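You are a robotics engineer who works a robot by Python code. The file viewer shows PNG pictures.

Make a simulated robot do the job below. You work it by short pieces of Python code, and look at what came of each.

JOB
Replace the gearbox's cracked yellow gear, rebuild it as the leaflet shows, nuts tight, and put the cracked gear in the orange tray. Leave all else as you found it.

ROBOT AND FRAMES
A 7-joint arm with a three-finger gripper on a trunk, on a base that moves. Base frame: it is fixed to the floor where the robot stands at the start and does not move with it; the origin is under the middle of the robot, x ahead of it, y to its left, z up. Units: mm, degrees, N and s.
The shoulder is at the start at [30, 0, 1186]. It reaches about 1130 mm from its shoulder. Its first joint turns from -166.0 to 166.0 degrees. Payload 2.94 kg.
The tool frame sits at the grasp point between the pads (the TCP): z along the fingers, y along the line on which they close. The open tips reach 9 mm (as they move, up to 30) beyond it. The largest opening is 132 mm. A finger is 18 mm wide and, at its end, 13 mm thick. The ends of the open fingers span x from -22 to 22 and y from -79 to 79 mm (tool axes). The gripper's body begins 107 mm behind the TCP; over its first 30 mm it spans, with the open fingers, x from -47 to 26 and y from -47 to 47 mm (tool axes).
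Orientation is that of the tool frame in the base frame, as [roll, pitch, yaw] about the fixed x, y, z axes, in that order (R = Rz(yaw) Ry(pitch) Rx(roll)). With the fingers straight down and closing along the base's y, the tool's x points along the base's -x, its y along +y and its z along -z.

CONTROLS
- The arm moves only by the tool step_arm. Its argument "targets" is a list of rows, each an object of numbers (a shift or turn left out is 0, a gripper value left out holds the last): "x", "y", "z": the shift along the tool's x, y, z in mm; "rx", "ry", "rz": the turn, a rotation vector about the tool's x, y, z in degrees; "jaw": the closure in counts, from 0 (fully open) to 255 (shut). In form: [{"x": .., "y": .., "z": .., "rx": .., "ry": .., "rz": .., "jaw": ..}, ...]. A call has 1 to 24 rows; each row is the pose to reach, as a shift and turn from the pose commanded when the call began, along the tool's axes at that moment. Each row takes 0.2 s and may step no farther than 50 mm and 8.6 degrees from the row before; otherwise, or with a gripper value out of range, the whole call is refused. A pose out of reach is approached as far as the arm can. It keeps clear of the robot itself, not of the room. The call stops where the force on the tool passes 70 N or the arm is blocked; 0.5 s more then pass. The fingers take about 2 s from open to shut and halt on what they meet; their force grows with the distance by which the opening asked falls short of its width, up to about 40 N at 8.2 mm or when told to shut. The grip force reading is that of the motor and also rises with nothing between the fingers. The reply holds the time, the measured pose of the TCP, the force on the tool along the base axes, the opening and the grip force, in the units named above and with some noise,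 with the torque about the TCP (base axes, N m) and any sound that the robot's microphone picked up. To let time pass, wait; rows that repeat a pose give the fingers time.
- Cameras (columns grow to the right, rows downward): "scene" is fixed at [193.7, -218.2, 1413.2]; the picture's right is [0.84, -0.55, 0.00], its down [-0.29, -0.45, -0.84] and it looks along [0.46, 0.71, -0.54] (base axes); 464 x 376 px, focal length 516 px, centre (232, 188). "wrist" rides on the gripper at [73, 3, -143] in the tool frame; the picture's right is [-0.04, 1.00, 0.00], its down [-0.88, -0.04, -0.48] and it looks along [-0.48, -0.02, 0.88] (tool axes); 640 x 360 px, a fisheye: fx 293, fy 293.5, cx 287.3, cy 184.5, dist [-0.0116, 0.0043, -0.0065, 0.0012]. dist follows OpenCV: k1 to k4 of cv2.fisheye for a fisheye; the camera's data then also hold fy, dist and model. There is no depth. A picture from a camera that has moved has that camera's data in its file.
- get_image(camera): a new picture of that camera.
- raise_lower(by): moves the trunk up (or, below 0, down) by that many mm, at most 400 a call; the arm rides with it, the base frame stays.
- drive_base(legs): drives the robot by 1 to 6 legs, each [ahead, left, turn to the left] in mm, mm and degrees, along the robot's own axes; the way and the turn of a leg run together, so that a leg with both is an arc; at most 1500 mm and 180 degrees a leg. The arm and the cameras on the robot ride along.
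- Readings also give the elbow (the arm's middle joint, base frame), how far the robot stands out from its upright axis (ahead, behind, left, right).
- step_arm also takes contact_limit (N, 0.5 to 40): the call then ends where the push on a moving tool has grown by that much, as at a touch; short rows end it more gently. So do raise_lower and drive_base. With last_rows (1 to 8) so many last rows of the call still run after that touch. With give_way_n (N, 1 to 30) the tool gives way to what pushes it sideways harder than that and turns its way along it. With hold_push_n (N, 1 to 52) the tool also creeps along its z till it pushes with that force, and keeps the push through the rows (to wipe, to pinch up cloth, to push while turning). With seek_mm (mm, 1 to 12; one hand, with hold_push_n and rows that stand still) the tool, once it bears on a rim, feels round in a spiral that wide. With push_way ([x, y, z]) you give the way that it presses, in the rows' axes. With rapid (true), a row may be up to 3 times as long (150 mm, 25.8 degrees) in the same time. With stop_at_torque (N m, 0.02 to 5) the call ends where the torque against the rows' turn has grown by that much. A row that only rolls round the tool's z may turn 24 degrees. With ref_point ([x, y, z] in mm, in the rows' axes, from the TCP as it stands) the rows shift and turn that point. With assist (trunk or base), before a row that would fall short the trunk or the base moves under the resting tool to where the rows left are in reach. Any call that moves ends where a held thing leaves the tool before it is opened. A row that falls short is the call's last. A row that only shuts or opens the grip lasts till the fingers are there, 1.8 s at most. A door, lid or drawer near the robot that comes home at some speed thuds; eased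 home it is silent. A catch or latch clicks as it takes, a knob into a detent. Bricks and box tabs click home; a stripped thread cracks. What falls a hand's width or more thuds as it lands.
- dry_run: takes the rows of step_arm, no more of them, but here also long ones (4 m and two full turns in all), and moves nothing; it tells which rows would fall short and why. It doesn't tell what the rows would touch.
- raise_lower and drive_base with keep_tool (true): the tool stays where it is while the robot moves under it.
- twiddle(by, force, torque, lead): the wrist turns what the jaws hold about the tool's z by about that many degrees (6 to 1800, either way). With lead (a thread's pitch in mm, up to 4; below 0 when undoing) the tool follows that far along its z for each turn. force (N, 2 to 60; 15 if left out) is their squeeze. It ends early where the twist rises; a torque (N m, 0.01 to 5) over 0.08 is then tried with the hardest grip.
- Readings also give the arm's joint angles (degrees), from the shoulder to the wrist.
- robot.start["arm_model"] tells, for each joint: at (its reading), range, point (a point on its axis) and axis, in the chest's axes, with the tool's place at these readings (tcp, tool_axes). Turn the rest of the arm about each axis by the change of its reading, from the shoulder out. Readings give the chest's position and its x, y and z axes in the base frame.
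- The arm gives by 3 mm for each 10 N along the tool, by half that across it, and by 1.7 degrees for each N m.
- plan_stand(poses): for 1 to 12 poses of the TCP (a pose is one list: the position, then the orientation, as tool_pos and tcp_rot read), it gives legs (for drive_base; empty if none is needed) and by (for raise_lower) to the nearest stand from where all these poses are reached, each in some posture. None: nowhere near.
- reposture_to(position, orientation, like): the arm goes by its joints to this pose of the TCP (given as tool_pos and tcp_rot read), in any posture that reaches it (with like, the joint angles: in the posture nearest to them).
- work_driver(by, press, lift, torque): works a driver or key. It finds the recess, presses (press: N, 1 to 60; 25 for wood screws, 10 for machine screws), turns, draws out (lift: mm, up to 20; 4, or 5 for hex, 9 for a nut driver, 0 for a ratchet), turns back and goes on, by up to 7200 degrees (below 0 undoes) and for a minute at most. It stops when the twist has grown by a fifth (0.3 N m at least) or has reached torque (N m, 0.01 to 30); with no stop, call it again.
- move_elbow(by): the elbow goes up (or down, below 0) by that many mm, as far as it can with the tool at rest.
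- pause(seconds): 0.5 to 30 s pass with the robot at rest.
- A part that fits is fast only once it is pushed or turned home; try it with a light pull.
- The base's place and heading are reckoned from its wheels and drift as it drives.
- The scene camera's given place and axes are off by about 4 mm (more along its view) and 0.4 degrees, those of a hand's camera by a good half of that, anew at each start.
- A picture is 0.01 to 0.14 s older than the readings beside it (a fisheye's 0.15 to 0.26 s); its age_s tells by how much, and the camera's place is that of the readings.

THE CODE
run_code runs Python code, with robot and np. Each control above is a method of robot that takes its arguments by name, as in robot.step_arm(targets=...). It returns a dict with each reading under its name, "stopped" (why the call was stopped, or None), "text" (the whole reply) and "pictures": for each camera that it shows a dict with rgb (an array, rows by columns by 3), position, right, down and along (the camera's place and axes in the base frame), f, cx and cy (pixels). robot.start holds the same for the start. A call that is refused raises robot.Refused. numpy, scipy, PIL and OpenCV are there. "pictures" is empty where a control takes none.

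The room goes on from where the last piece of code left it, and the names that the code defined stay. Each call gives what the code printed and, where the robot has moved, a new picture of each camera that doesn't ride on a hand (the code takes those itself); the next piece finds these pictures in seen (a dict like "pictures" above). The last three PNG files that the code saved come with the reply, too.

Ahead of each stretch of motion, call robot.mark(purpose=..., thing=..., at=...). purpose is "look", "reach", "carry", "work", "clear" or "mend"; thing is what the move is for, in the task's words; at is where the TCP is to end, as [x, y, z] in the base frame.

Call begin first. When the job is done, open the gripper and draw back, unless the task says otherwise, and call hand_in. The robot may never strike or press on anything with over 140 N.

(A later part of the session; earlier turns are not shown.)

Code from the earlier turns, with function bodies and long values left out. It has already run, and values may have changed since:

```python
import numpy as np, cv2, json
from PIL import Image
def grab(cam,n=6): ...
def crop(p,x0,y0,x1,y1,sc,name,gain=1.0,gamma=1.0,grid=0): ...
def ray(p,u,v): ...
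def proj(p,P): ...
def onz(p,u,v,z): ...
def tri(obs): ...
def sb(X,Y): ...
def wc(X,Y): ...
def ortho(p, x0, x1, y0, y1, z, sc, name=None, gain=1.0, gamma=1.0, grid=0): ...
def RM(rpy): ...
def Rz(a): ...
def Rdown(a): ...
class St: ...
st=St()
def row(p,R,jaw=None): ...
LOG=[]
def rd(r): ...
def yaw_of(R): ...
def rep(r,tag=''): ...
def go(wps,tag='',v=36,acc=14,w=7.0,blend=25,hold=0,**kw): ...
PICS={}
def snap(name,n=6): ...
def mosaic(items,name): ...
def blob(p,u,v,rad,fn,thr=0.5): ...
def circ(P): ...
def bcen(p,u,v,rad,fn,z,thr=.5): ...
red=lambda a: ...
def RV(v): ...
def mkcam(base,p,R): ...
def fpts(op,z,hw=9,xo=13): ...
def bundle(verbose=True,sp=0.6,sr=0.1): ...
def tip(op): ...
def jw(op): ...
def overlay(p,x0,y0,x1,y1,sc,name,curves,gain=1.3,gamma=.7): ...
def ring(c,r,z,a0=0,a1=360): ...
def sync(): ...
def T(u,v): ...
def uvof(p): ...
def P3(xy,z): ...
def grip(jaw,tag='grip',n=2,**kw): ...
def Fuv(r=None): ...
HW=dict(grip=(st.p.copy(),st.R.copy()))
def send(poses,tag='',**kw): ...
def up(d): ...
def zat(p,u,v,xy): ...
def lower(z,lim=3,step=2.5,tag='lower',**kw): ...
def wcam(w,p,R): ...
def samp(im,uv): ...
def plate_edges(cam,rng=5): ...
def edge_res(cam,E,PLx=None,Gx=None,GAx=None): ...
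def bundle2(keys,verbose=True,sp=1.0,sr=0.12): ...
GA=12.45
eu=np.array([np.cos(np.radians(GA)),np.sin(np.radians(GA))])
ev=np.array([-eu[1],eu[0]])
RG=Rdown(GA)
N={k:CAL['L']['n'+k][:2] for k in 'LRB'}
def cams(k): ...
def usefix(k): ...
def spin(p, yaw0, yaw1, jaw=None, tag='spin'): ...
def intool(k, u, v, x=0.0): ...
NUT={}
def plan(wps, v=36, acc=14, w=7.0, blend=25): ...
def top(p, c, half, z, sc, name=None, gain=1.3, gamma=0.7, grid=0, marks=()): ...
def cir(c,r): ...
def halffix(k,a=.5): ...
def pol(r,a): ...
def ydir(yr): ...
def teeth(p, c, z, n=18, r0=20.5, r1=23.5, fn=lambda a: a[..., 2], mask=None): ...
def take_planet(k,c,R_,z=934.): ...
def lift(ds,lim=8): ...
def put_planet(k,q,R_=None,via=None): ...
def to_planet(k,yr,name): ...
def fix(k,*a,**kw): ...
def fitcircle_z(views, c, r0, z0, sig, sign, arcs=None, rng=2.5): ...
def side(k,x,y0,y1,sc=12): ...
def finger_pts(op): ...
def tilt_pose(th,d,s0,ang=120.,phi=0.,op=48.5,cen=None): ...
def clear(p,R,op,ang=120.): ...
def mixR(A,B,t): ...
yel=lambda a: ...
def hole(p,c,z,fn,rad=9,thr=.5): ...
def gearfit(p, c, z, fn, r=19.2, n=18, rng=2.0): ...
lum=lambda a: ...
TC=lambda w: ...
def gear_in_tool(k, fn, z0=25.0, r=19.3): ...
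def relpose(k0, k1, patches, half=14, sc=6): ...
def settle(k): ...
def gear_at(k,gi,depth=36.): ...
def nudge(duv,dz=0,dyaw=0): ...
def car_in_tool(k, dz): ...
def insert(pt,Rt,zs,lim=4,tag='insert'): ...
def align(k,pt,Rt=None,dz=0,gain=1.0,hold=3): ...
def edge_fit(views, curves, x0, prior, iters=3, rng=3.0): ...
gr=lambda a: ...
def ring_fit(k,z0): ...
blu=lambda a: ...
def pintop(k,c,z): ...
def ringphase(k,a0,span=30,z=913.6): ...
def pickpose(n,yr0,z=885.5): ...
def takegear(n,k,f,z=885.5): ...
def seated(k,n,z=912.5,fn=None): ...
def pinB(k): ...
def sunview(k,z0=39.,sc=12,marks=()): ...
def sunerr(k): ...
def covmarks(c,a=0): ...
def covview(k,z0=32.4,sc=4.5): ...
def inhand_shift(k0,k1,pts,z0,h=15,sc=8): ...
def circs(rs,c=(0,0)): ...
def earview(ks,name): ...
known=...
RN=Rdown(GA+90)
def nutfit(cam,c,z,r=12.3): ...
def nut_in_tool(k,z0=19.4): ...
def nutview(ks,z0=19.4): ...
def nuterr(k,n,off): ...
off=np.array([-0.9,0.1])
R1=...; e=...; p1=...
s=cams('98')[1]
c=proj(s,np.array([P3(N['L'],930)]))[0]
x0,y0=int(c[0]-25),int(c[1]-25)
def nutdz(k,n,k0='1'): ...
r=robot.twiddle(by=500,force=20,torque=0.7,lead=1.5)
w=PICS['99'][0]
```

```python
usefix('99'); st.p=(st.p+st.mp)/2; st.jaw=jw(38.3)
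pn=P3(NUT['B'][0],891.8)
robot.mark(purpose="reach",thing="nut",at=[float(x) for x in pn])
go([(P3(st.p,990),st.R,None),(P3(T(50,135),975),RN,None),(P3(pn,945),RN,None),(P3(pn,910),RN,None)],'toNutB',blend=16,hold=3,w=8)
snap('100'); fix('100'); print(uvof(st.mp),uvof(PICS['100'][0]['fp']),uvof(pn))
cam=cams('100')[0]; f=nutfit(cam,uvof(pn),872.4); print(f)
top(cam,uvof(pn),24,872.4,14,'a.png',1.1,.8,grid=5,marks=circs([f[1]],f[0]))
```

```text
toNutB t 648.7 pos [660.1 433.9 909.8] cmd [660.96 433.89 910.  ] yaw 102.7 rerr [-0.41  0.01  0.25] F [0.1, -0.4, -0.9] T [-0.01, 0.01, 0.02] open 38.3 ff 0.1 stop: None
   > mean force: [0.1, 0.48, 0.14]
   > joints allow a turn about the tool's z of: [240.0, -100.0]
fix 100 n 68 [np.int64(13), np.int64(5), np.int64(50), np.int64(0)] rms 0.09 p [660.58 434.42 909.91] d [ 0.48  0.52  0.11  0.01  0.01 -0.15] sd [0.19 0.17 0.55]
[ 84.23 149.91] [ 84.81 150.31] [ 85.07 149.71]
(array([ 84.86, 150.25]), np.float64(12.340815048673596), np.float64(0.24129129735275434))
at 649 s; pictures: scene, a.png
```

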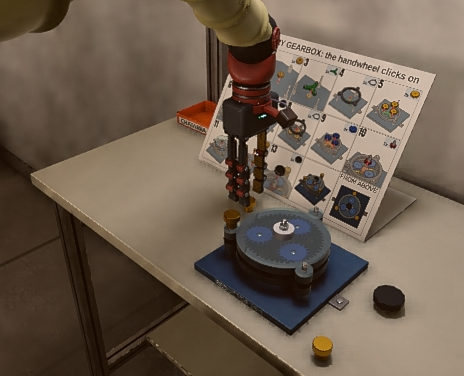

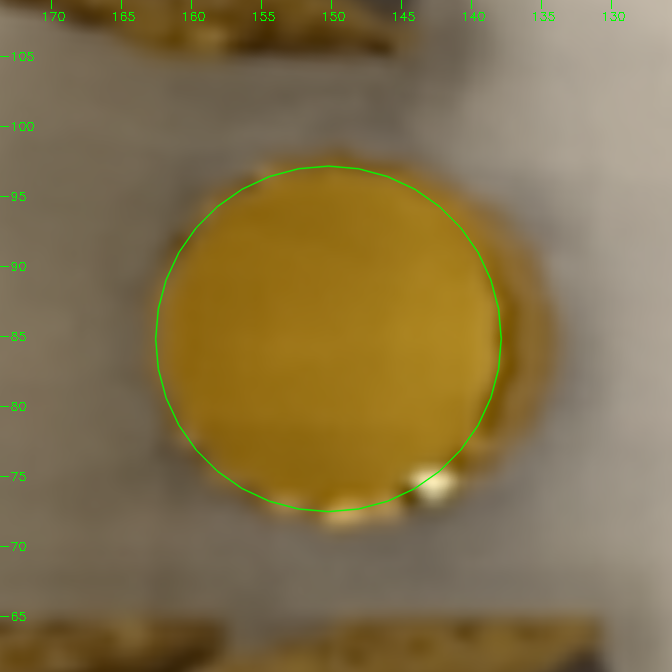

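```python
def takenut(k,n,f,via):
    w=PICS[k][0]; rel=f[0]-uvof(w['fp'])-np.array([0,0.3])
    p1,R1=nudge(rel); p1[2]=891.6
    go([(p1,R1,None)],'down',v=12,acc=8,hold=1); grip(jw(17)); snap(k+'g'); fix(k+'g'); wg=PICS[k+'g'][0]
    d=(wg['fp'][2]+wg['tp'][2])/2-872.4; ni=nut_in_tool(k+'g',d); off=ni[0]+[.75,0]; print('depth',d,ni)
    pt=P3(N[n]-(RN@[*off,0])[:2],961.)
    robot.mark(purpose="carry",thing="nut",at=[float(pt[0]),float(pt[1]),966.])
    go([(P3(st.p,via),st.R,None),(P3(pt,984),RN,None),(P3(pt,974.5),RN,None)],'carryNut',blend=22,hold=3)
    snap(k+'h'); fix(k+'h'); ni=nut_in_tool(k+'h',d); off=ni[0]+[.55,0]; print(ni); nuterr(k+'h',n,off); return d,off
d,off=takenut('100','B',f,972)
Image.fromarray(nutview(['100g','100h'],d)).save('a.png'); crop(PICS['100h'][0],0,0,640,360,2,'b.png',1.2,.8)
```

```text
down t 650.0 pos [661.2 434.7 892.2] cmd [661.09 433.55 891.6 ] yaw 102.7 rerr [-0.41  0.01  0.25] F [-0.5, 0.2, 0.5] T [0.0, 0.03, 0.01] open 38.3 ff 0.1 stop: None
   > joints allow a turn about the tool's z of: [240.0, -100.0]
grip t 651.5 pos [660.7 433.8 893.5] cmd [661.09 433.55 891.6 ] yaw 102.7 rerr [-0.08 -0.12  0.25] F [-0.4, 0.0, 1.7] T [-0.01, -0.01, -0.04] open 25.8 ff 39.6 stop: None
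   > mean force: [0.05, 0.05, -0.06]
   > joints allow a turn about the tool's z of: [240.0, -100.0]
fix 100g n 66 [np.int64(13), np.int64(3), np.int64(50), np.int64(0)] rms 0.09 p [661.22 433.83 891.82] d [ 0.52  0.03 -1.68  0.02 -0.02 -0.18] sd [0.15 0.15 0.59]
depth 20.2606675913313 (array([-0.01, -0.01]), np.float64(13.878385879690274), np.float64(0.17035153130170855))
carryNut t 654.2 pos [689.7 288.  975.3] cmd [690.92 287.9  974.5 ] yaw 102.7 rerr [ 0.   -0.    0.25] F [-0.5, 0.7, -0.4] T [0.0, 0.01, -0.03] open 25.8 ff 39.0 stop: None
   > mean force: [-0.14, 0.22, -0.53]
   > joints allow a turn about the tool's z of: [250.0, -90.0]
fix 100h n 134 [np.int64(41), np.int64(29), np.int64(14), np.int64(50)] rms 0.08 p [690.38 288.32 975.31] d [ 0.68  0.32  0.01  0.01 -0.05 -0.11] sd [0.29 0.27 0.29]
(array([-1.69,  0.65]), np.float64(12.531616986125867), np.float64(0.3332878878591288))
 nut err [ 1.06 -2.4 ] z 975.3091536564361
at 654 s; pictures: scene, a.png, b.png
```

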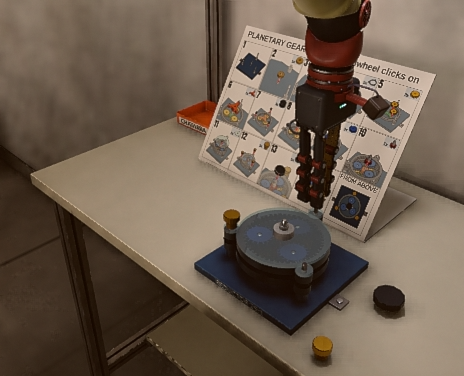

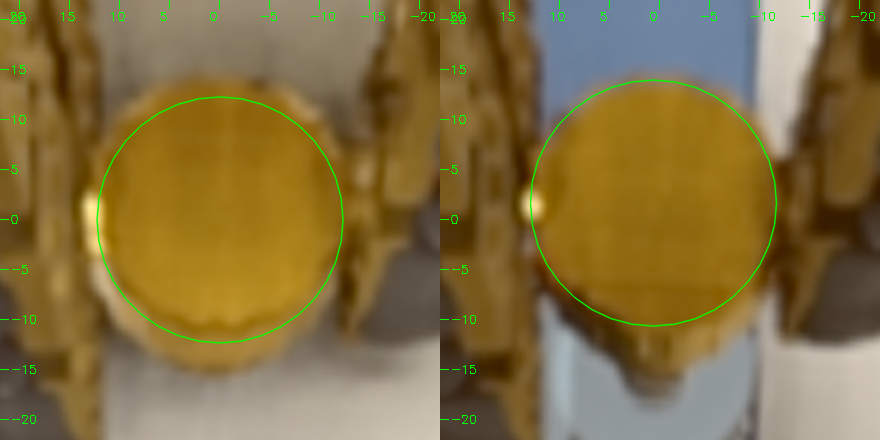

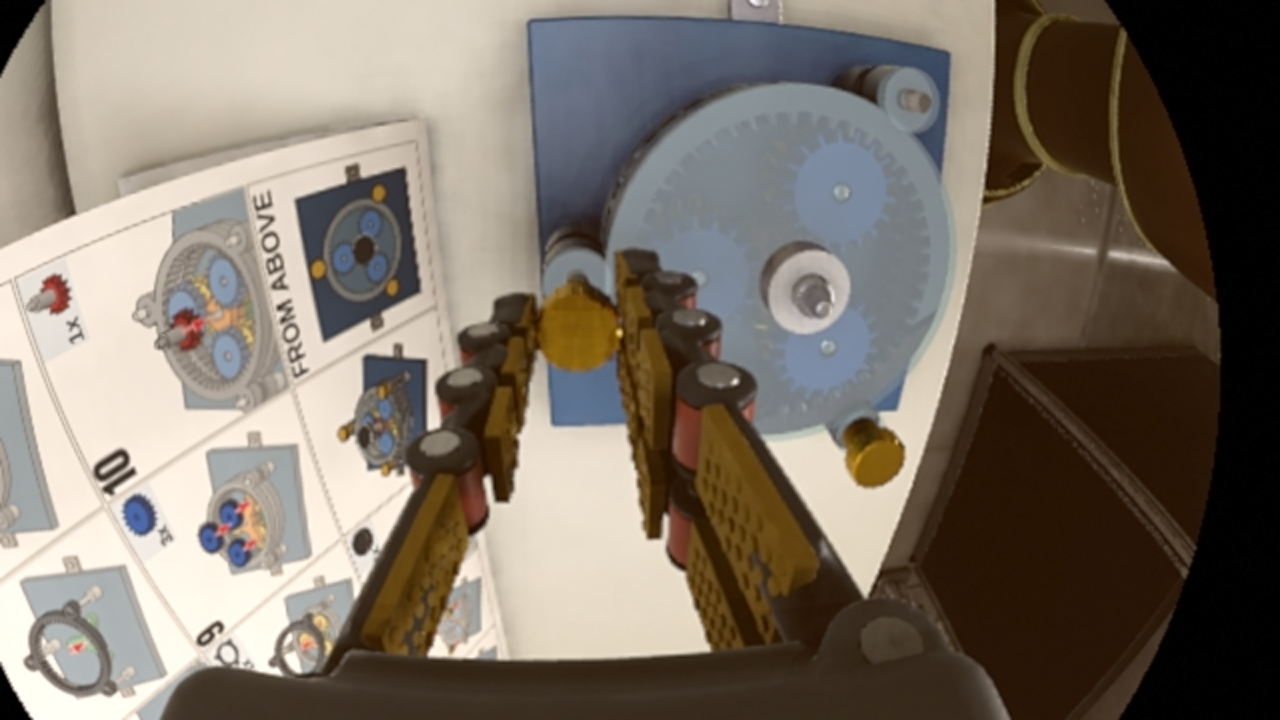

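```python
def setnut(k,n,off,d):
    p1,R1=nudge(nuterr(k+'h',n,off)*.9,-1.0)
    send([(p1,R1,None)]*4,'align'); snap(k+'a'); fix(k+'a'); e=nuterr(k+'a',n,off)
    if np.hypot(*e)>1.3: return None
    p1,R1=nudge(e*.7); z0=st.p[2]; ze=z0-(PICS[k+'a'][0]['fp'][2]-(d+22.8)-921.5)
    insert(p1,R1,list(np.linspace(z0,ze,8)[1:]),lim=3)
    settle(k+'s'); print(Fuv()); e=nuterr(k+'s',n,off); zb=PICS[k+'s'][0]['fp'][2]-(d+22.8); print('nut bottom',zb); return zb
off=np.array([-1.35,.15]); d=19.6
zb=setnut('100','B',off,d)
```

```text
nut err [ 0.56 -2.61] z 975.3091536564361
align t 655.1 pos [691.8 286.7 973.5] cmd [691.91 285.72 973.5 ] yaw 102.7 rerr [ 0.   -0.    0.25] F [-0.4, -0.3, -1.3] T [-0.03, -0.01, 0.01] open 25.8 ff 37.8 stop: None
   > mean force: [-0.21, 0.27, -0.76]
   > joints allow a turn about the tool's z of: [250.0, -90.0]
fix 100a n 129 [np.int64(38), np.int64(28), np.int64(13), np.int64(50)] rms 0.08 p [691.73 286.39 973.66] d [-0.07 -0.31  0.16  0.01 -0.01 -0.11] sd [0.27 0.26 0.28]
 nut err [-0.32 -0.44] z 973.6611244571008
insert t 657.1 pos [691.6 286.3 965.8] cmd [691.76 285.37 965.8 ] yaw 102.7 rerr [ 0.   -0.    0.25] F [-3.2, -1.3, -0.1] T [-0.01, 0.02, 0.0] open 25.8 ff 38.6 stop: stopped in row 7: the force on the tool changed by as much as was asked; the commanded pose now lies on the row's line, as far along as the tool got
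   > joints allow a turn about the tool's z of: [250.0, -90.0]
   > stopped in row 7: the force on the tool changed by as much as was asked; the commanded pose now lies on the row's line, as far along as the tool got
fix 100s n 130 [np.int64(39), np.int64(27), np.int64(14), np.int64(50)] rms 0.08 p [691.45 285.66 966.08] d [-0.15 -0.64  0.28  0.03 -0.   -0.12] sd [0.25 0.24 0.28]
[-2.9  -0.1   0.49]
 nut err [0.12 0.2 ] z 966.0828220233996
nut bottom 923.6828220233996
at 658 s; pictures: scene
```

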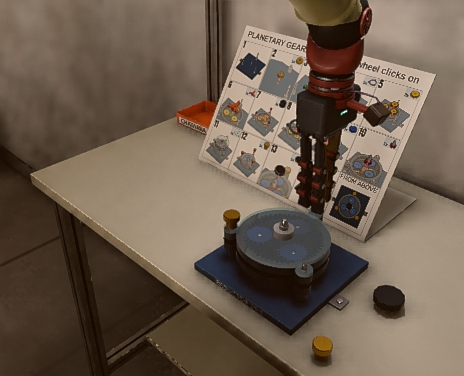

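```python
def screwnut(k,n,off):
    robot.mark(purpose="work",thing="nut",at=[float(N[n][0]),float(N[n][1]),961.])
    F=Fuv(); p0=st.p+np.r_[(F[0]*eu+F[1]*ev)*.12,0]; R0_=st.R.copy(); o=np.array([*off,0.]); c=p0+R0_@o
    ps=[]
    for a in np.linspace(0,200,25)[1:]:
        R=Rz(-a)@R0_; ps.append((c-R@o-[0,0,1.5*a/360+.3*min(a/50,1)],R,None))
    r=send(ps,'start',stop_at_torque=0.2); print(Fuv())
    if r['stopped']: return r
    grip(jw(34),'open',n=1); snap(k+'t'); fix(k+'t'); w=PICS[k+'t'][0]; print(uvof(w['fp'])-uvof(N[n]),'dz',nutdz(k+'t',n))
    return r
r=screwnut('100','B',off)
s=cams('100t')[1]; c=proj(s,np.array([P3(N['B'],930)]))[0]; x0,y0=int(c[0]-25),int(c[1]-25)
Image.fromarray(np.hstack([crop(PICS[k][1],x0,y0,x0+50,y0+50,9,'t.png',1.6,.6) for k in ('1','100s','100t')])).save('a.png'); crop(PICS['100t'][0],0,0,640,360,2,'b.png',1.2,.8)
```

```text
start t 662.8 pos [691.6 288.6 965.4] cmd [691.02 287.93 964.67] yaw -97.8 rerr [-0.09  0.11 -0.25] F [-3.1, -2.0, 0.2] T [0.02, -0.05, 0.04] open 25.8 ff 38.3 stop: None
   > joints allow a turn about the tool's z of: [50.0, -290.0]
[-3.46 -1.28  0.2 ]
open t 663.9 pos [691.7 289.1 965.3] cmd [691.02 287.93 964.67] yaw -97.6 rerr [ 0.    0.   -0.05] F [-0.2, 1.1, -1.7] T [0.03, 0.01, 0.01] open 34.5 ff 0.1 stop: None
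   > mean force: [-0.56, -0.73, 0.2]
   > joints allow a turn about the tool's z of: [50.0, -290.0]
fix 100t n 105 [np.int64(27), np.int64(8), np.int64(50), np.int64(20)] rms 0.05 p [691.88 289.04 965.71] d [ 0.18 -0.06  0.41  0.11  0.06 -0.02] sd [0.32 0.39 0.33]
[1.18 1.64] dz (np.float64(3.13), 0.6, 0.41)
at 664 s; pictures: scene, t.png, a.png, b.png
```

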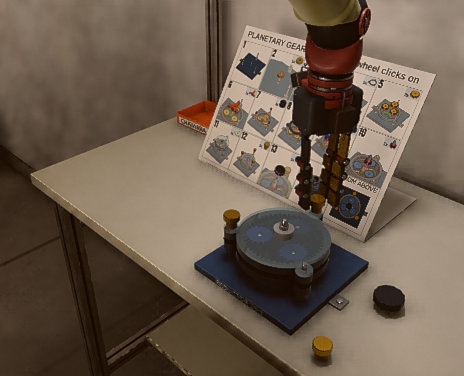

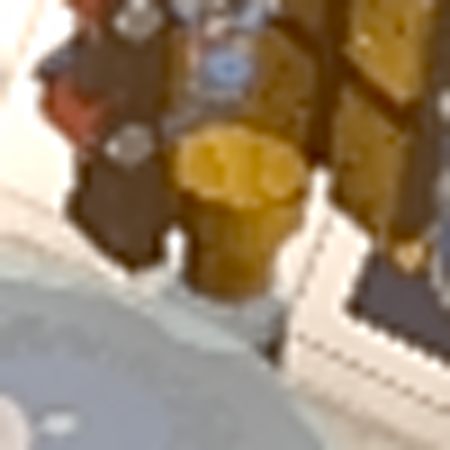

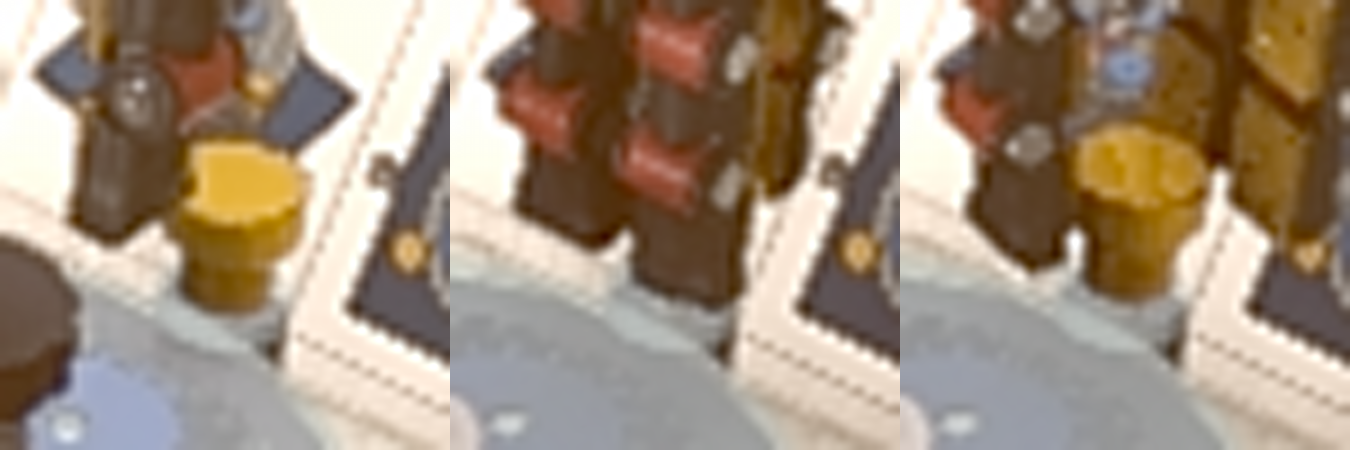

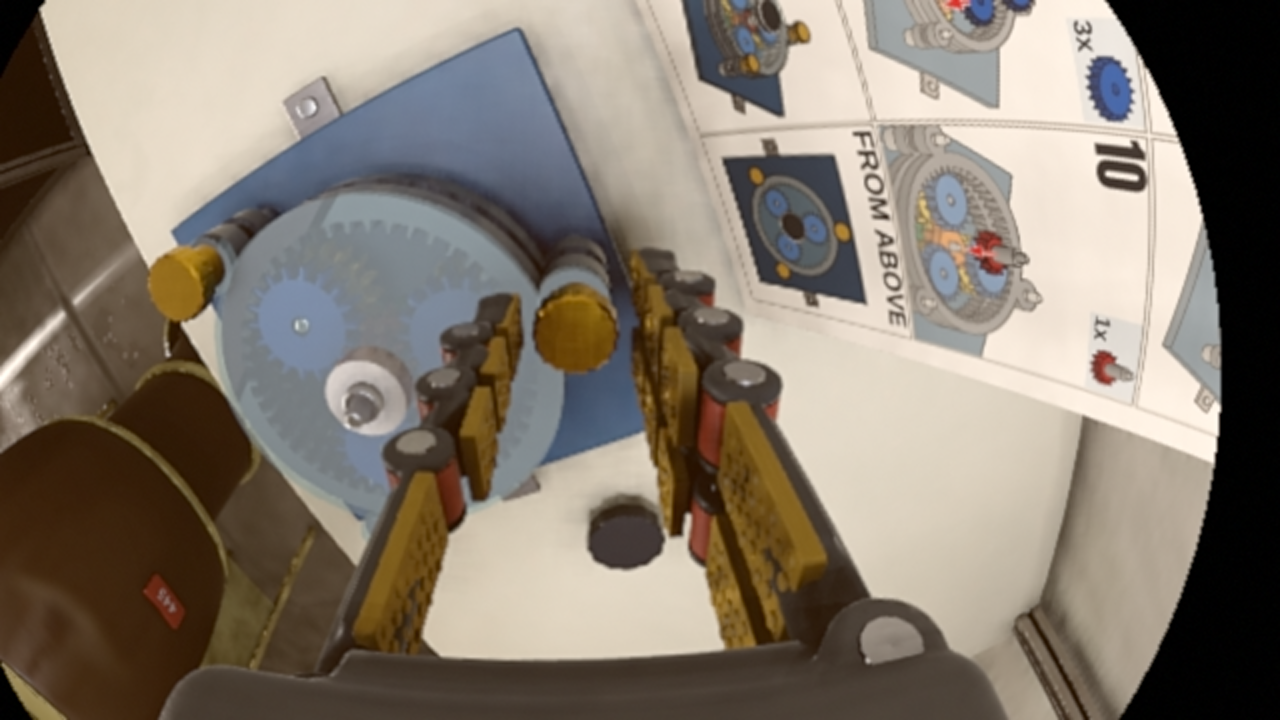

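```python
def rundown(k,n,by=1300,z=None):
    w=PICS[k][0]; e=N[n]-w['fp'][:2]; p=P3(st.p[:2]+e*.9,st.p[2] if z is None else st.p[2]+z-w['fp'][2])
    spin(p,yaw_of(st.R),GA+90,None)
    print('reading off',uvof(st.mp)-uvof(N[n]))
    r=robot.twiddle(by=by,force=20,torque=0.5,lead=1.5); rd(r); rep(r,'twiddle')
    settle(k+'x'); w=PICS[k+'x'][0]; print(uvof(w['fp'])-uvof(N[n]),yaw_of(w['fR']),'dz',nutdz(k+'x',n)); usefix(k+'x'); st.p=(st.p+st.mp)/2; st.jaw=jw(st.last['opening']); return r
r=rundown('100t','B',z=964.5)
Image.fromarray(np.hstack([crop(PICS[k][1],x0,y0,x0+50,y0+50,9,'t.png',1.6,.6) for k in ('1','5','100tx')])).save('a.png')
```

```text
spin t 666.4 pos [689.9 286.7 962.8] cmd [690.3  286.25 963.45] yaw 102.8 rerr [0.1  0.02 0.35] F [-0.1, -0.7, 0.1] T [-0.02, 0.03, 0.02] open 34.5 ff 0.1 stop: None
   > joints allow a turn about the tool's z of: [250.0, -90.0]
reading off [-1.26 -0.22]
twiddle t 726.0 pos [692.2 287.5 958.5] cmd [690.3  286.25 963.45] yaw -64.4 rerr [  -0.54   -1.12 -166.85] F [-0.7, 0.7, -0.7] T [0.03, 0.0, 0.05] open 38.1 ff 0.2 stop: the twist at the wrist rose to the torque asked for
   > mean force: [0.8, 0.12, -0.2]
   > fingers rolled: 875.0
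   > strokes: 7
   > stopped: the twist at the wrist rose to the torque asked for
fix 100tx n 69 [np.int64(35), np.int64(11), np.int64(8), np.int64(15)] rms 0.12 p [690.82 287.47 958.88] d [-1.28 -0.03  0.38  0.07  0.12 -0.02] sd [0.28 0.34 0.34]
[-0.2   0.34] -64.42005335060348 dz (np.float64(3.92), 0.0, 0.44)
at 727 s; pictures: scene, t.png, a.png
```

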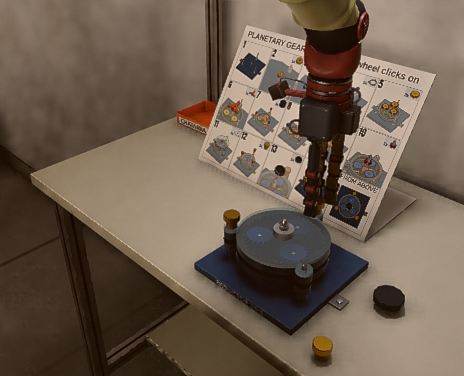

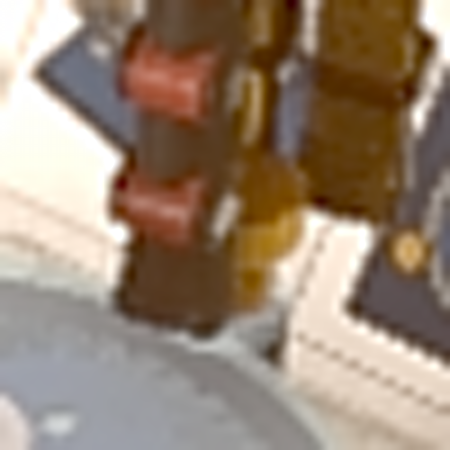

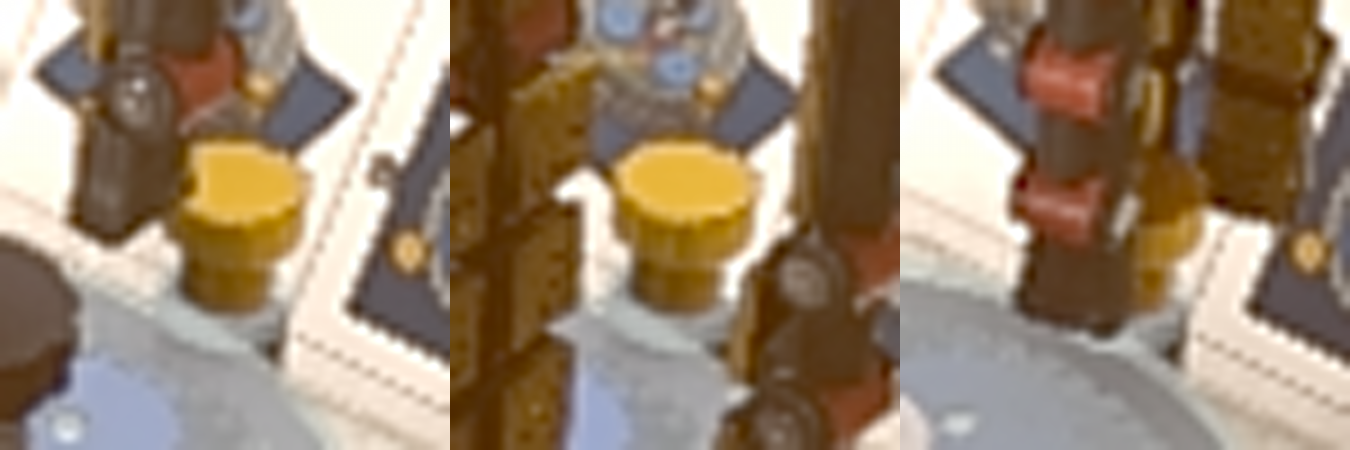

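```python
pn=P3(NUT['R'][0],891.8); y0_=yaw_of(st.R); dy=GA+90-y0_
robot.mark(purpose="reach",thing="nut",at=[float(x) for x in pn])
go([(P3(st.p,990),Rdown(y0_+dy*.08),None),(P3(T(-10,-85),990),Rdown(y0_+dy*.5),None),(P3(pn,965),Rdown(y0_+dy*.9),None),(P3(pn,910),RN,None)],'toNutR',blend=22,hold=3,w=8.3)
snap('101'); fix('101'); print(uvof(st.mp),uvof(PICS['101'][0]['fp']),uvof(pn)); print('dzB',nutdz('101','B','5'),'dzL',nutdz('101','L'))
cam=cams('101')[0]; f=nutfit(cam,uvof(pn),872.4); print(f)
top(cam,uvof(pn),24,872.4,14,'a.png',1.1,.8,grid=5,marks=circs([f[1]],f[0]))
Image.fromarray(np.hstack([crop(PICS[k][1],x0,y0,x0+50,y0+50,9,'t.png',1.6,.6) for k in ('5','101')])).save('b.png')
```

```text
toNutR t 731.9 pos [548.2 102.  910.8] cmd [549.84 101.47 910.  ] yaw 102.1 rerr [-0.04  0.2  -0.35] F [0.4, 0.4, 0.2] T [-0.03, 0.03, -0.04] open 38.1 ff 0.1 stop: None
   > mean force: [-0.18, 0.29, -0.14]
   > joints allow a turn about the tool's z of: [260.0, -80.0]
fix 101 n 112 [np.int64(31), np.int64(46), np.int64(0), np.int64(35)] rms 0.07 p [548.81 101.65 911.02] d [ 0.61 -0.35  0.22  0.01  0.01 -0.02] sd [0.35 0.32 0.53]
[ -96.59 -150.06] [ -96.07 -150.54] [ -95.1  -150.94]
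dzB (np.float64(0.2), -0.6, 0.28) dzL (np.float64(-0.0), 0.0, 1.0)
(array([ -96.3 , -149.08]), np.float64(12.176551878436092), np.float64(0.12648920440624245))
at 732 s; pictures: scene, a.png, t.png, b.png
```

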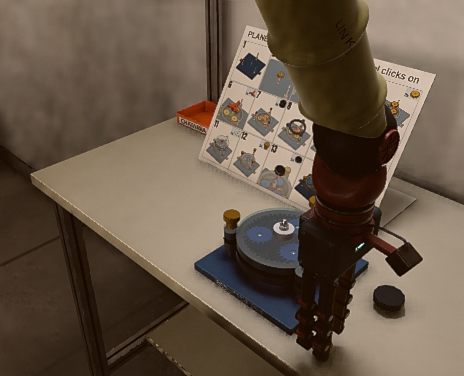

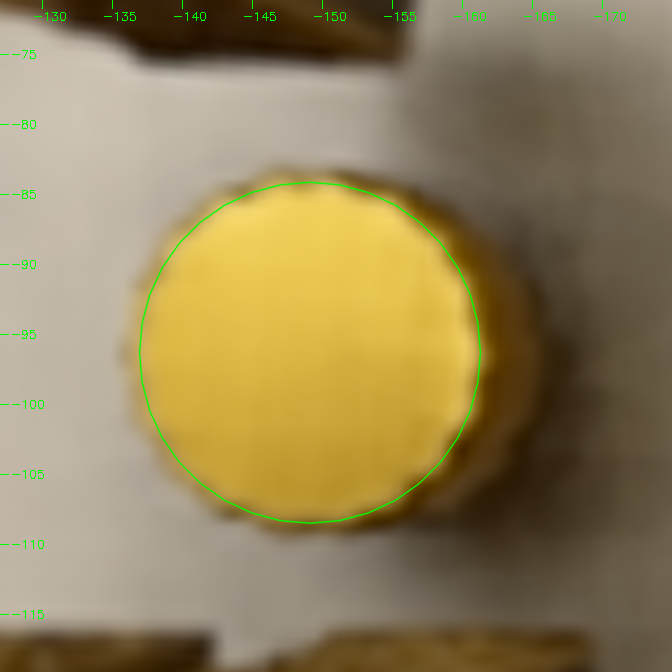

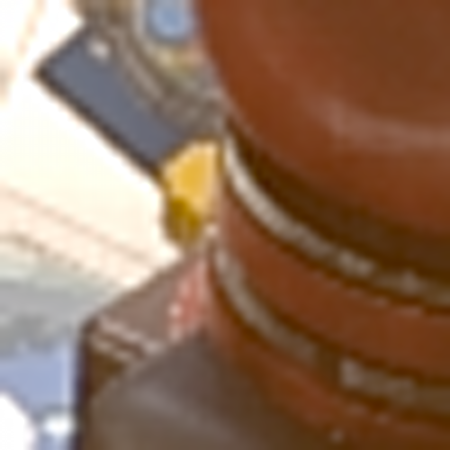

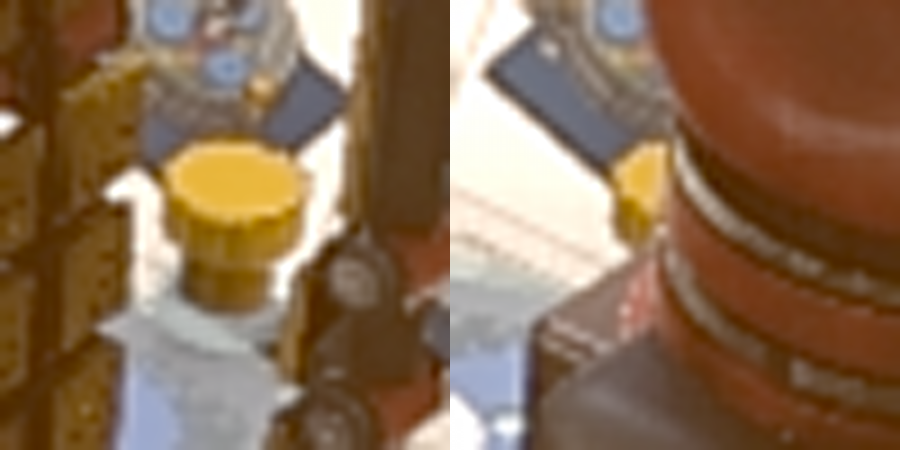

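```python
d,off=takenut('101','R',(f[0]+[0,0.7],),972)
Image.fromarray(nutview(['101g','101h'],d)).save('a.png'); crop(PICS['101h'][0],0,0,640,360,2,'b.png',1.2,.8)
```

```text
down t 733.0 pos [549.3 104.  891.1] cmd [549.22 103.23 891.6 ] yaw 102.1 rerr [-0.06  0.29 -0.35] F [0.1, -0.3, 0.8] T [0.01, 0.0, 0.02] open 38.1 ff 0.1 stop: None
   > joints allow a turn about the tool's z of: [260.0, -80.0]
grip t 734.7 pos [548.9 104.  890.8] cmd [549.22 103.23 891.6 ] yaw 102.1 rerr [-0.12  0.08 -0.35] F [0.4, 0.1, 0.2] T [-0.02, 0.02, -0.01] open 25.3 ff 39.0 stop: None
   > mean force: [0.18, 0.04, 0.29]
   > joints allow a turn about the tool's z of: [260.0, -80.0]
fix 101g n 103 [np.int64(31), np.int64(37), np.int64(0), np.int64(35)] rms 0.06 p [548.59 103.13 891.72] d [-0.31 -0.87  0.92  0.03  0.02 -0.05] sd [0.33 0.34 0.53]
depth 18.85814840661601 (array([-0.02,  0.08]), np.float64(12.122666981354632), np.float64(0.17672058566446225))
carryNut t 737.0 pos [584.5 191.2 973.5] cmd [585.07 191.1  974.5 ] yaw 102.1 rerr [-0.12  0.08 -0.35] F [-0.2, 0.5, -1.3] T [-0.01, -0.02, 0.02] open 25.3 ff 39.3 stop: None
   > mean force: [0.15, 0.22, -0.89]
   > joints allow a turn about the tool's z of: [250.0, -80.0]
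fix 101h n 94 [np.int64(46), np.int64(6), np.int64(11), np.int64(31)] rms 0.08 p [583.68 191.04 974.86] d [-0.82 -0.16  1.36 -0.07 -0.01 -0.01] sd [0.41 0.37 0.44]
(array([-0.23,  0.14]), np.float64(12.166747525677758), np.float64(0.1698338796069816))
 nut err [ 1.51 -0.52] z 974.8590753564044
at 737 s; pictures: scene, a.png, b.png
```

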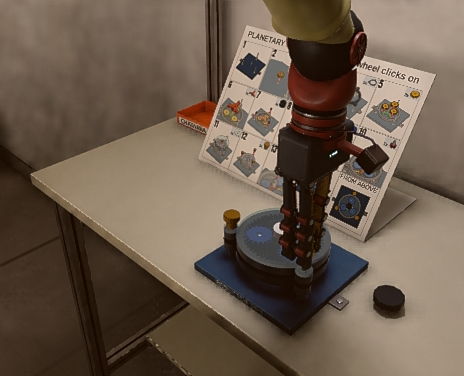

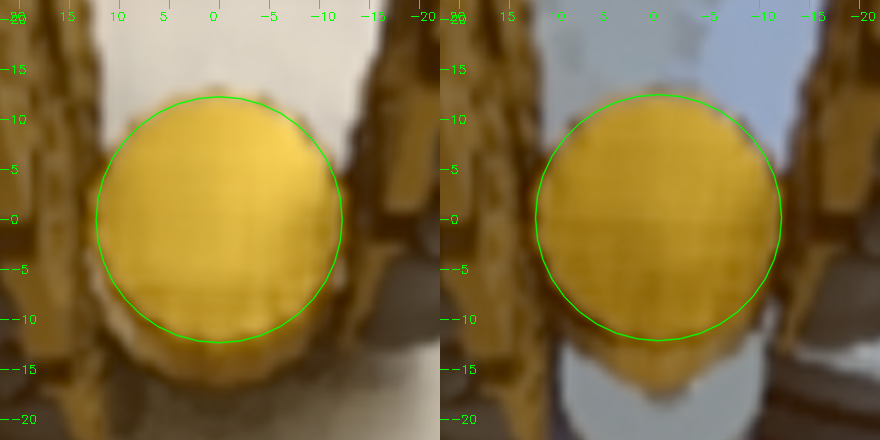

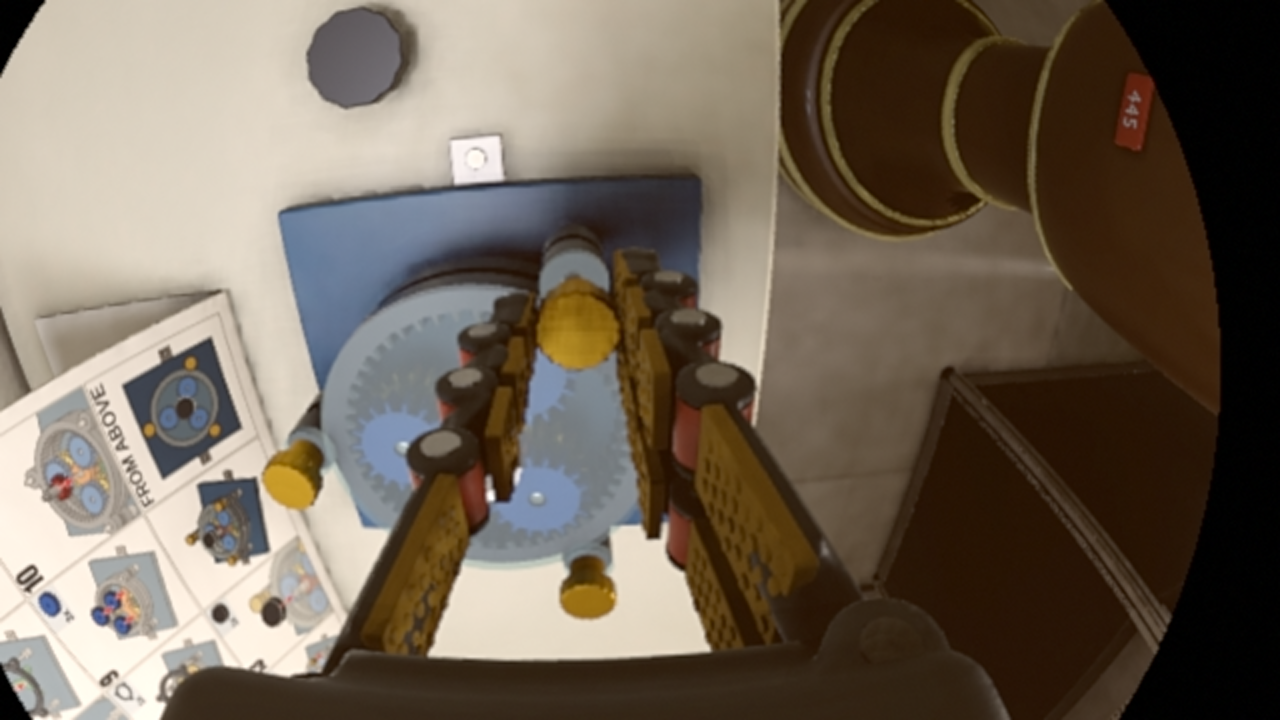

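```python
off=np.array([-0.1,.14]); d=19.1
zb=setnut('101','R',off,d)
if zb is not None and zb<925.3:
    r=screwnut('101','R',off)
    s=cams('101t')[1]; c=proj(s,np.array([P3(N['R'],930)]))[0]; x0,y0=int(c[0]-25),int(c[1]-25)
    Image.fromarray(np.hstack([crop(PICS[k][1],x0,y0,x0+50,y0+50,9,'t.png',1.6,.6) for k in ('1','101s','101t')])).save('a.png'); crop(PICS['101t'][0],0,0,640,360,2,'b.png',1.2,.8)
```

```text
nut err [ 1.5  -0.93] z 974.8590753564044
align t 737.9 pos [585.8 190.1 973.2] cmd [586.57 190.57 973.5 ] yaw 102.1 rerr [-0.12  0.08 -0.35] F [-0.3, 0.6, -0.9] T [0.0, 0.02, 0.04] open 25.3 ff 38.4 stop: None
   > mean force: [-0.11, 0.11, -0.81]
   > joints allow a turn about the tool's z of: [250.0, -80.0]
fix 101a n 96 [np.int64(47), np.int64(6), np.int64(11), np.int64(32)] rms 0.09 p [585.15 190.68 973.68] d [-0.65  0.58  0.48 -0.03 -0.03  0.02] sd [0.4  0.35 0.39]
 nut err [ 0.14 -0.3 ] z 973.6765248346204
insert t 739.9 pos [585.9 189.5 965.4] cmd [586.71 190.38 965.4 ] yaw 102.1 rerr [-0.12  0.08 -0.35] F [-2.4, -0.5, -0.7] T [0.02, -0.02, 0.01] open 25.3 ff 38.6 stop: stopped in row 7: the force on the tool changed by as much as was asked; the commanded pose now lies on the row's line, as far along as the tool got
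   > joints allow a turn about the tool's z of: [250.0, -80.0]
   > stopped in row 7: the force on the tool changed by as much as was asked; the commanded pose now lies on the row's line, as far along as the tool got
fix 101s n 92 [np.int64(45), np.int64(5), np.int64(10), np.int64(32)] rms 0.08 p [585.41 189.98 966.14] d [-0.49  0.48  0.74 -0.07 -0.02 -0.01] sd [0.38 0.35 0.39]
[-2.23 -0.11 -0.51]
 nut err [0.04 0.47] z 966.1405011977339
nut bottom 924.2405011977339
start t 745.5 pos [585.4 189.3 964.4] cmd [586.17 190.5  964.27] yaw -98.0 rerr [-0.18  0.13 -0.45] F [-3.3, 0.3, 0.2] T [0.11, 0.16, 0.05] open 25.3 ff 38.9 stop: None
   > joints allow a turn about the tool's z of: [50.0, -280.0]
[-3.16  1.    0.2 ]
open t 746.5 pos [585.1 191.1 963.7] cmd [586.17 190.5  964.27] yaw -97.9 rerr [ 0.2  -0.03 -0.35] F [1.0, -0.3, -1.1] T [-0.03, -0.01, 0.0] open 34.1 ff 0.1 stop: None
   > mean force: [-1.42, -0.57, 0.48]
   > joints allow a turn about the tool's z of: [50.0, -280.0]
fix 101t n 102 [np.int64(27), np.int64(50), np.int64(0), np.int64(25)] rms 0.09 p [585.85 191.43 964.53] d [ 0.75  0.33  0.83  0.01 -0.03 -0.07] sd [0.39 0.33 0.26]
[0.92 0.88] dz (np.float64(0.91), -0.9, 0.72)
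at 747 s; pictures: scene, t.png, a.png, b.png
```

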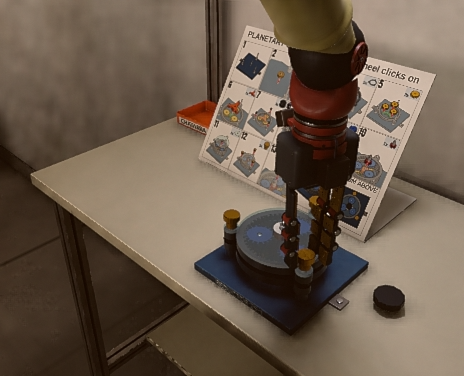

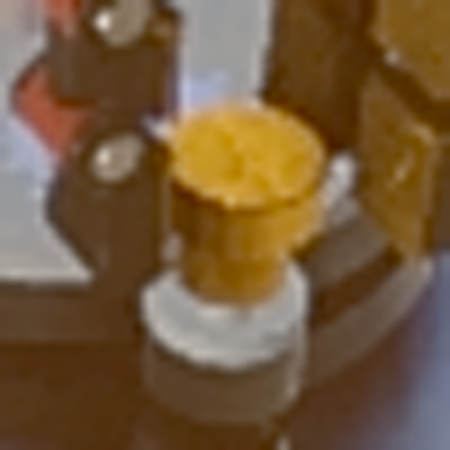

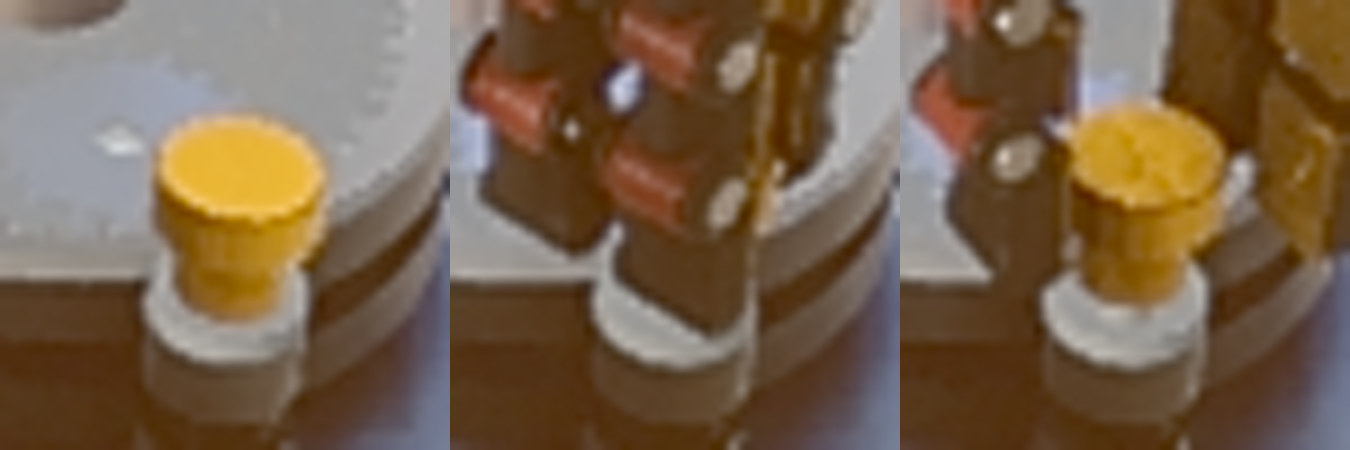

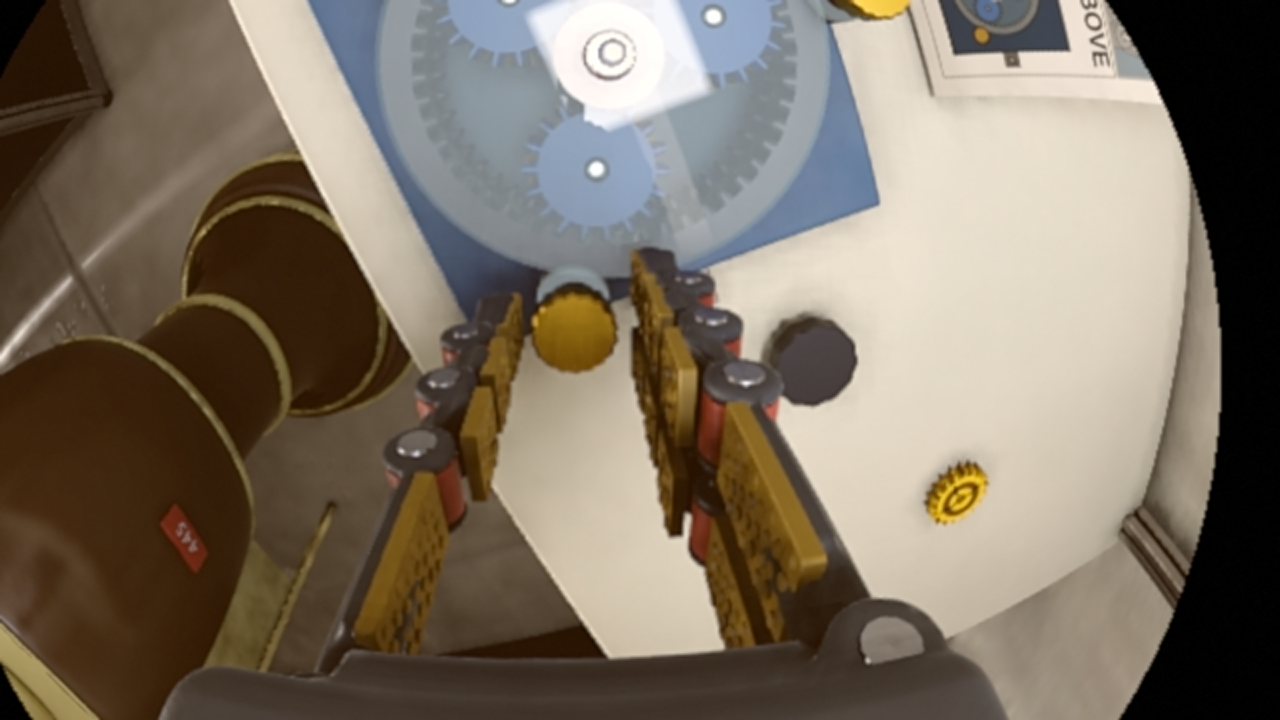

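```python
r=rundown('101t','R',z=964.5)
Image.fromarray(np.hstack([crop(PICS[k][1],x0,y0,x0+50,y0+50,9,'t.png',1.6,.6) for k in ('1','101tx')])).save('a.png')
for r_ in LOG[:12]: print(r_['t'],r_['tool_pos'],r_['opening'],r_['finger_force'],r_['ft_force'],[l for l in r_['text'].split('\n') if not l.startswith(known)][1:])
print(HW)
for k in '01234': print(k,PICS[k][0]['tp'],PICS[k][0].get('fp'),PICS[k][0]['open'])
```

```text
spin t 749.0 pos [584.8 188.5 964.9] cmd [585.53 189.55 964.23] yaw 102.5 rerr [-0.2  -0.04  0.05] F [-0.2, 1.0, -0.1] T [0.03, 0.05, 0.06] open 34.1 ff 0.1 stop: None
   > joints allow a turn about the tool's z of: [250.0, -80.0]
reading off [-0.74 -1.75]
twiddle t 816.0 pos [585.4 190.7 958.9] cmd [585.53 189.55 964.23] yaw 0.4 rerr [  -0.27   -0.52 -102.05] F [-0.3, 0.3, 0.3] T [-0.05, -0.04, -0.01] open 38.0 ff 0.0 stop: the twist at the wrist rose to the torque asked for
   > mean force: [-0.55, -0.02, 0.15]
   > fingers rolled: 899.0
   > strokes: 8
   > stopped: the twist at the wrist rose to the torque asked for
fix 101tx n 128 [np.int64(18), np.int64(53), np.int64(27), np.int64(30)] rms 0.08 p [585.11 190.92 959.29] d [-0.29  0.22  0.39 -0.06  0.03 -0.18] sd [0.31 0.31 0.31]
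[0.08 0.55] 0.22131682826803084 dz (np.float64(-0.72), 0.0, 0.67)
0.0 [417.4, 273.5, 1096.3] 131.9 0.2 [0.7, -0.9, 0.1] []
3.2 [600.6, 269.1, 1025.8] 67.0 0.0 [-0.5, -0.4, -0.7] []
3.8 [600.9, 269.4, 1025.7] 67.0 0.0 [-0.3, 0.5, -0.1] []
5.3 [610.9, 267.5, 974.2] 54.2 0.1 [-0.3, -0.9, 0.1] []
6.8 [611.0, 268.3, 975.5] 43.9 31.8 [1.1, 0.0, 0.6] []
9.3 [611.5, 268.6, 1014.8] 43.9 32.2 [0.2, -0.4, -0.8] ['heard: pop']
12.4 [691.0, 119.5, 899.1] 43.9 39.7 [0.0, 0.6, -0.5] []
14.7 [691.1, 118.8, 886.1] 43.9 39.2 [0.3, -0.6, 0.8] ["stopped in row 9: the force on the tool changed by as much as was asked; the commanded pose now lies on the row's line, as far along as the tool got"]
15.7 [691.2, 118.7, 886.3] 54.5 0.1 [-0.7, 0.4, -0.8] []
18.5 [585.7, 190.6, 989.1] 38.7 0.2 [0.3, 0.1, 0.3] []
20.2 [585.4, 188.9, 959.9] 33.8 0.1 [0.2, -0.4, 0.3] []
81.3 [583.8, 190.2, 965.3] 38.4 0.0 [0.1, -0.2, 0.3] ['strokes: 6']
{'grip': (array([610.1, 268.7, 974.9]), array([[-0.98, -0.22, -0.  ],
       [-0.22,  0.98,  0.  ],
       [ 0.  ,  0.  , -1.  ]])), 'put': (array([690.11, 118.29, 886.1 ]), array([[-0.98, -0.22, -0.  ],
       [-0.22,  0.98,  0.  ],
       [ 0.  ,  0.  , -1.  ]])), 'true_grip': array([610.03, 268.46, 974.96]), 'true_put': array([691.66, 118.76, 885.6 ])}
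0 [ 417.4  273.5 1096.3] [ 417.18  273.87 1096.61] 131.9
1 [ 600.6  269.1 1025.8] [ 601.58  267.78 1026.15] 67.0
2 [611.  268.3 975.5] [610.03 268.46 974.96] 43.9
3 [ 611.5  268.6 1014.8] [ 610.06  268.74 1015.03] 43.9
4 [691.1 118.8 886.1] [691.66 118.76 885.6 ] 43.9
at 817 s; pictures: scene, t.png, a.png
```

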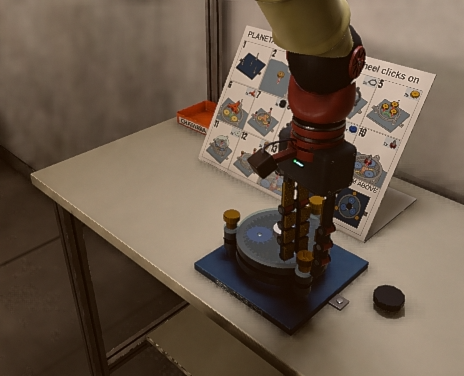

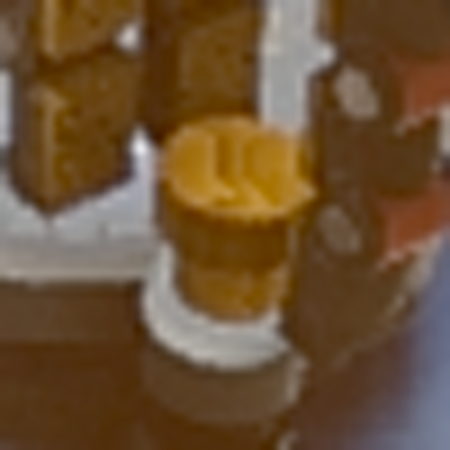

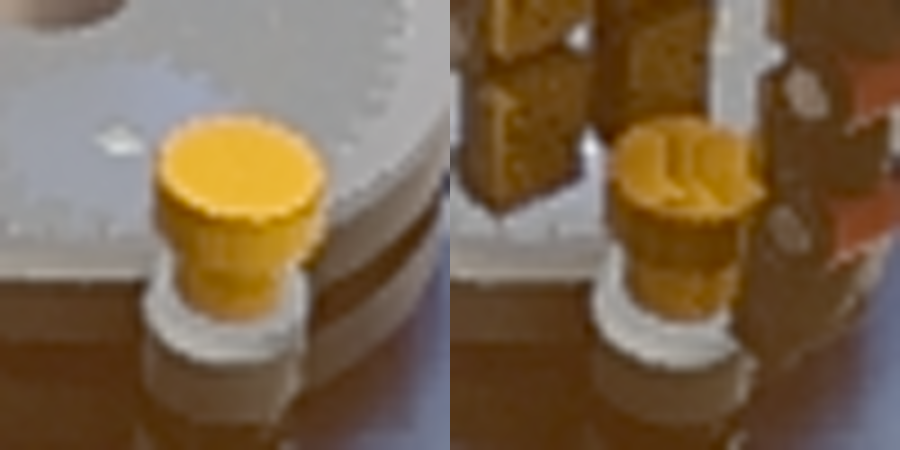

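```python
ph_=HW['true_put'].copy()
robot.mark(purpose="reach",thing="handwheel",at=[float(x) for x in ph_])
go([(P3(st.p,988),st.R,None),(P3(ph_,965),RG,jw(55)),(P3(ph_,905),RG,None)],'toWheel',blend=16,hold=3)
snap('102'); fix('102'); print(uvof(st.mp),uvof(PICS['102'][0]['fp']),uvof(ph_)); print('dzB',nutdz('102','B','5'),'dzL',nutdz('102','L'),'dzR',nutdz('102','R'))
c0=uvof(ph_)
Image.fromarray(np.hstack([top(cams(k)[0],c0,32,868,10,None,1.8,.7,grid=10,marks=circs([22.5],c0)) for k in ('4','102')])).save('a.png')
```

```text
toWheel t 819.0 pos [692.9 118.7 905.2] cmd [691.66 118.76 905.  ] yaw 12.6 rerr [ 0.42 -0.52  0.15] F [0.3, -0.3, 0.0] T [0.0, 0.0, -0.01] open 54.9 ff 0.0 stop: None
   > mean force: [0.29, -0.04, -0.3]
   > joints allow a turn about the tool's z of: [170.0, -170.0]
fix 102 n 39 [np.int64(22), np.int64(0), np.int64(0), np.int64(17)] rms 0.11 p [691.53 119.52 904.93] d [-1.37  0.82 -0.27  0.    0.02 -0.03] sd [0.88 0.7  1.34]
[  48.3  -164.95] [  47.14 -163.86] [  47.11 -164.62]
dzB (np.float64(-0.0), 0.0, 0.99) dzL (np.float64(-0.0), 0.0, 1.0) dzR (np.float64(-0.0), 0.2, 0.99)
at 819 s; pictures: scene, a.png
```

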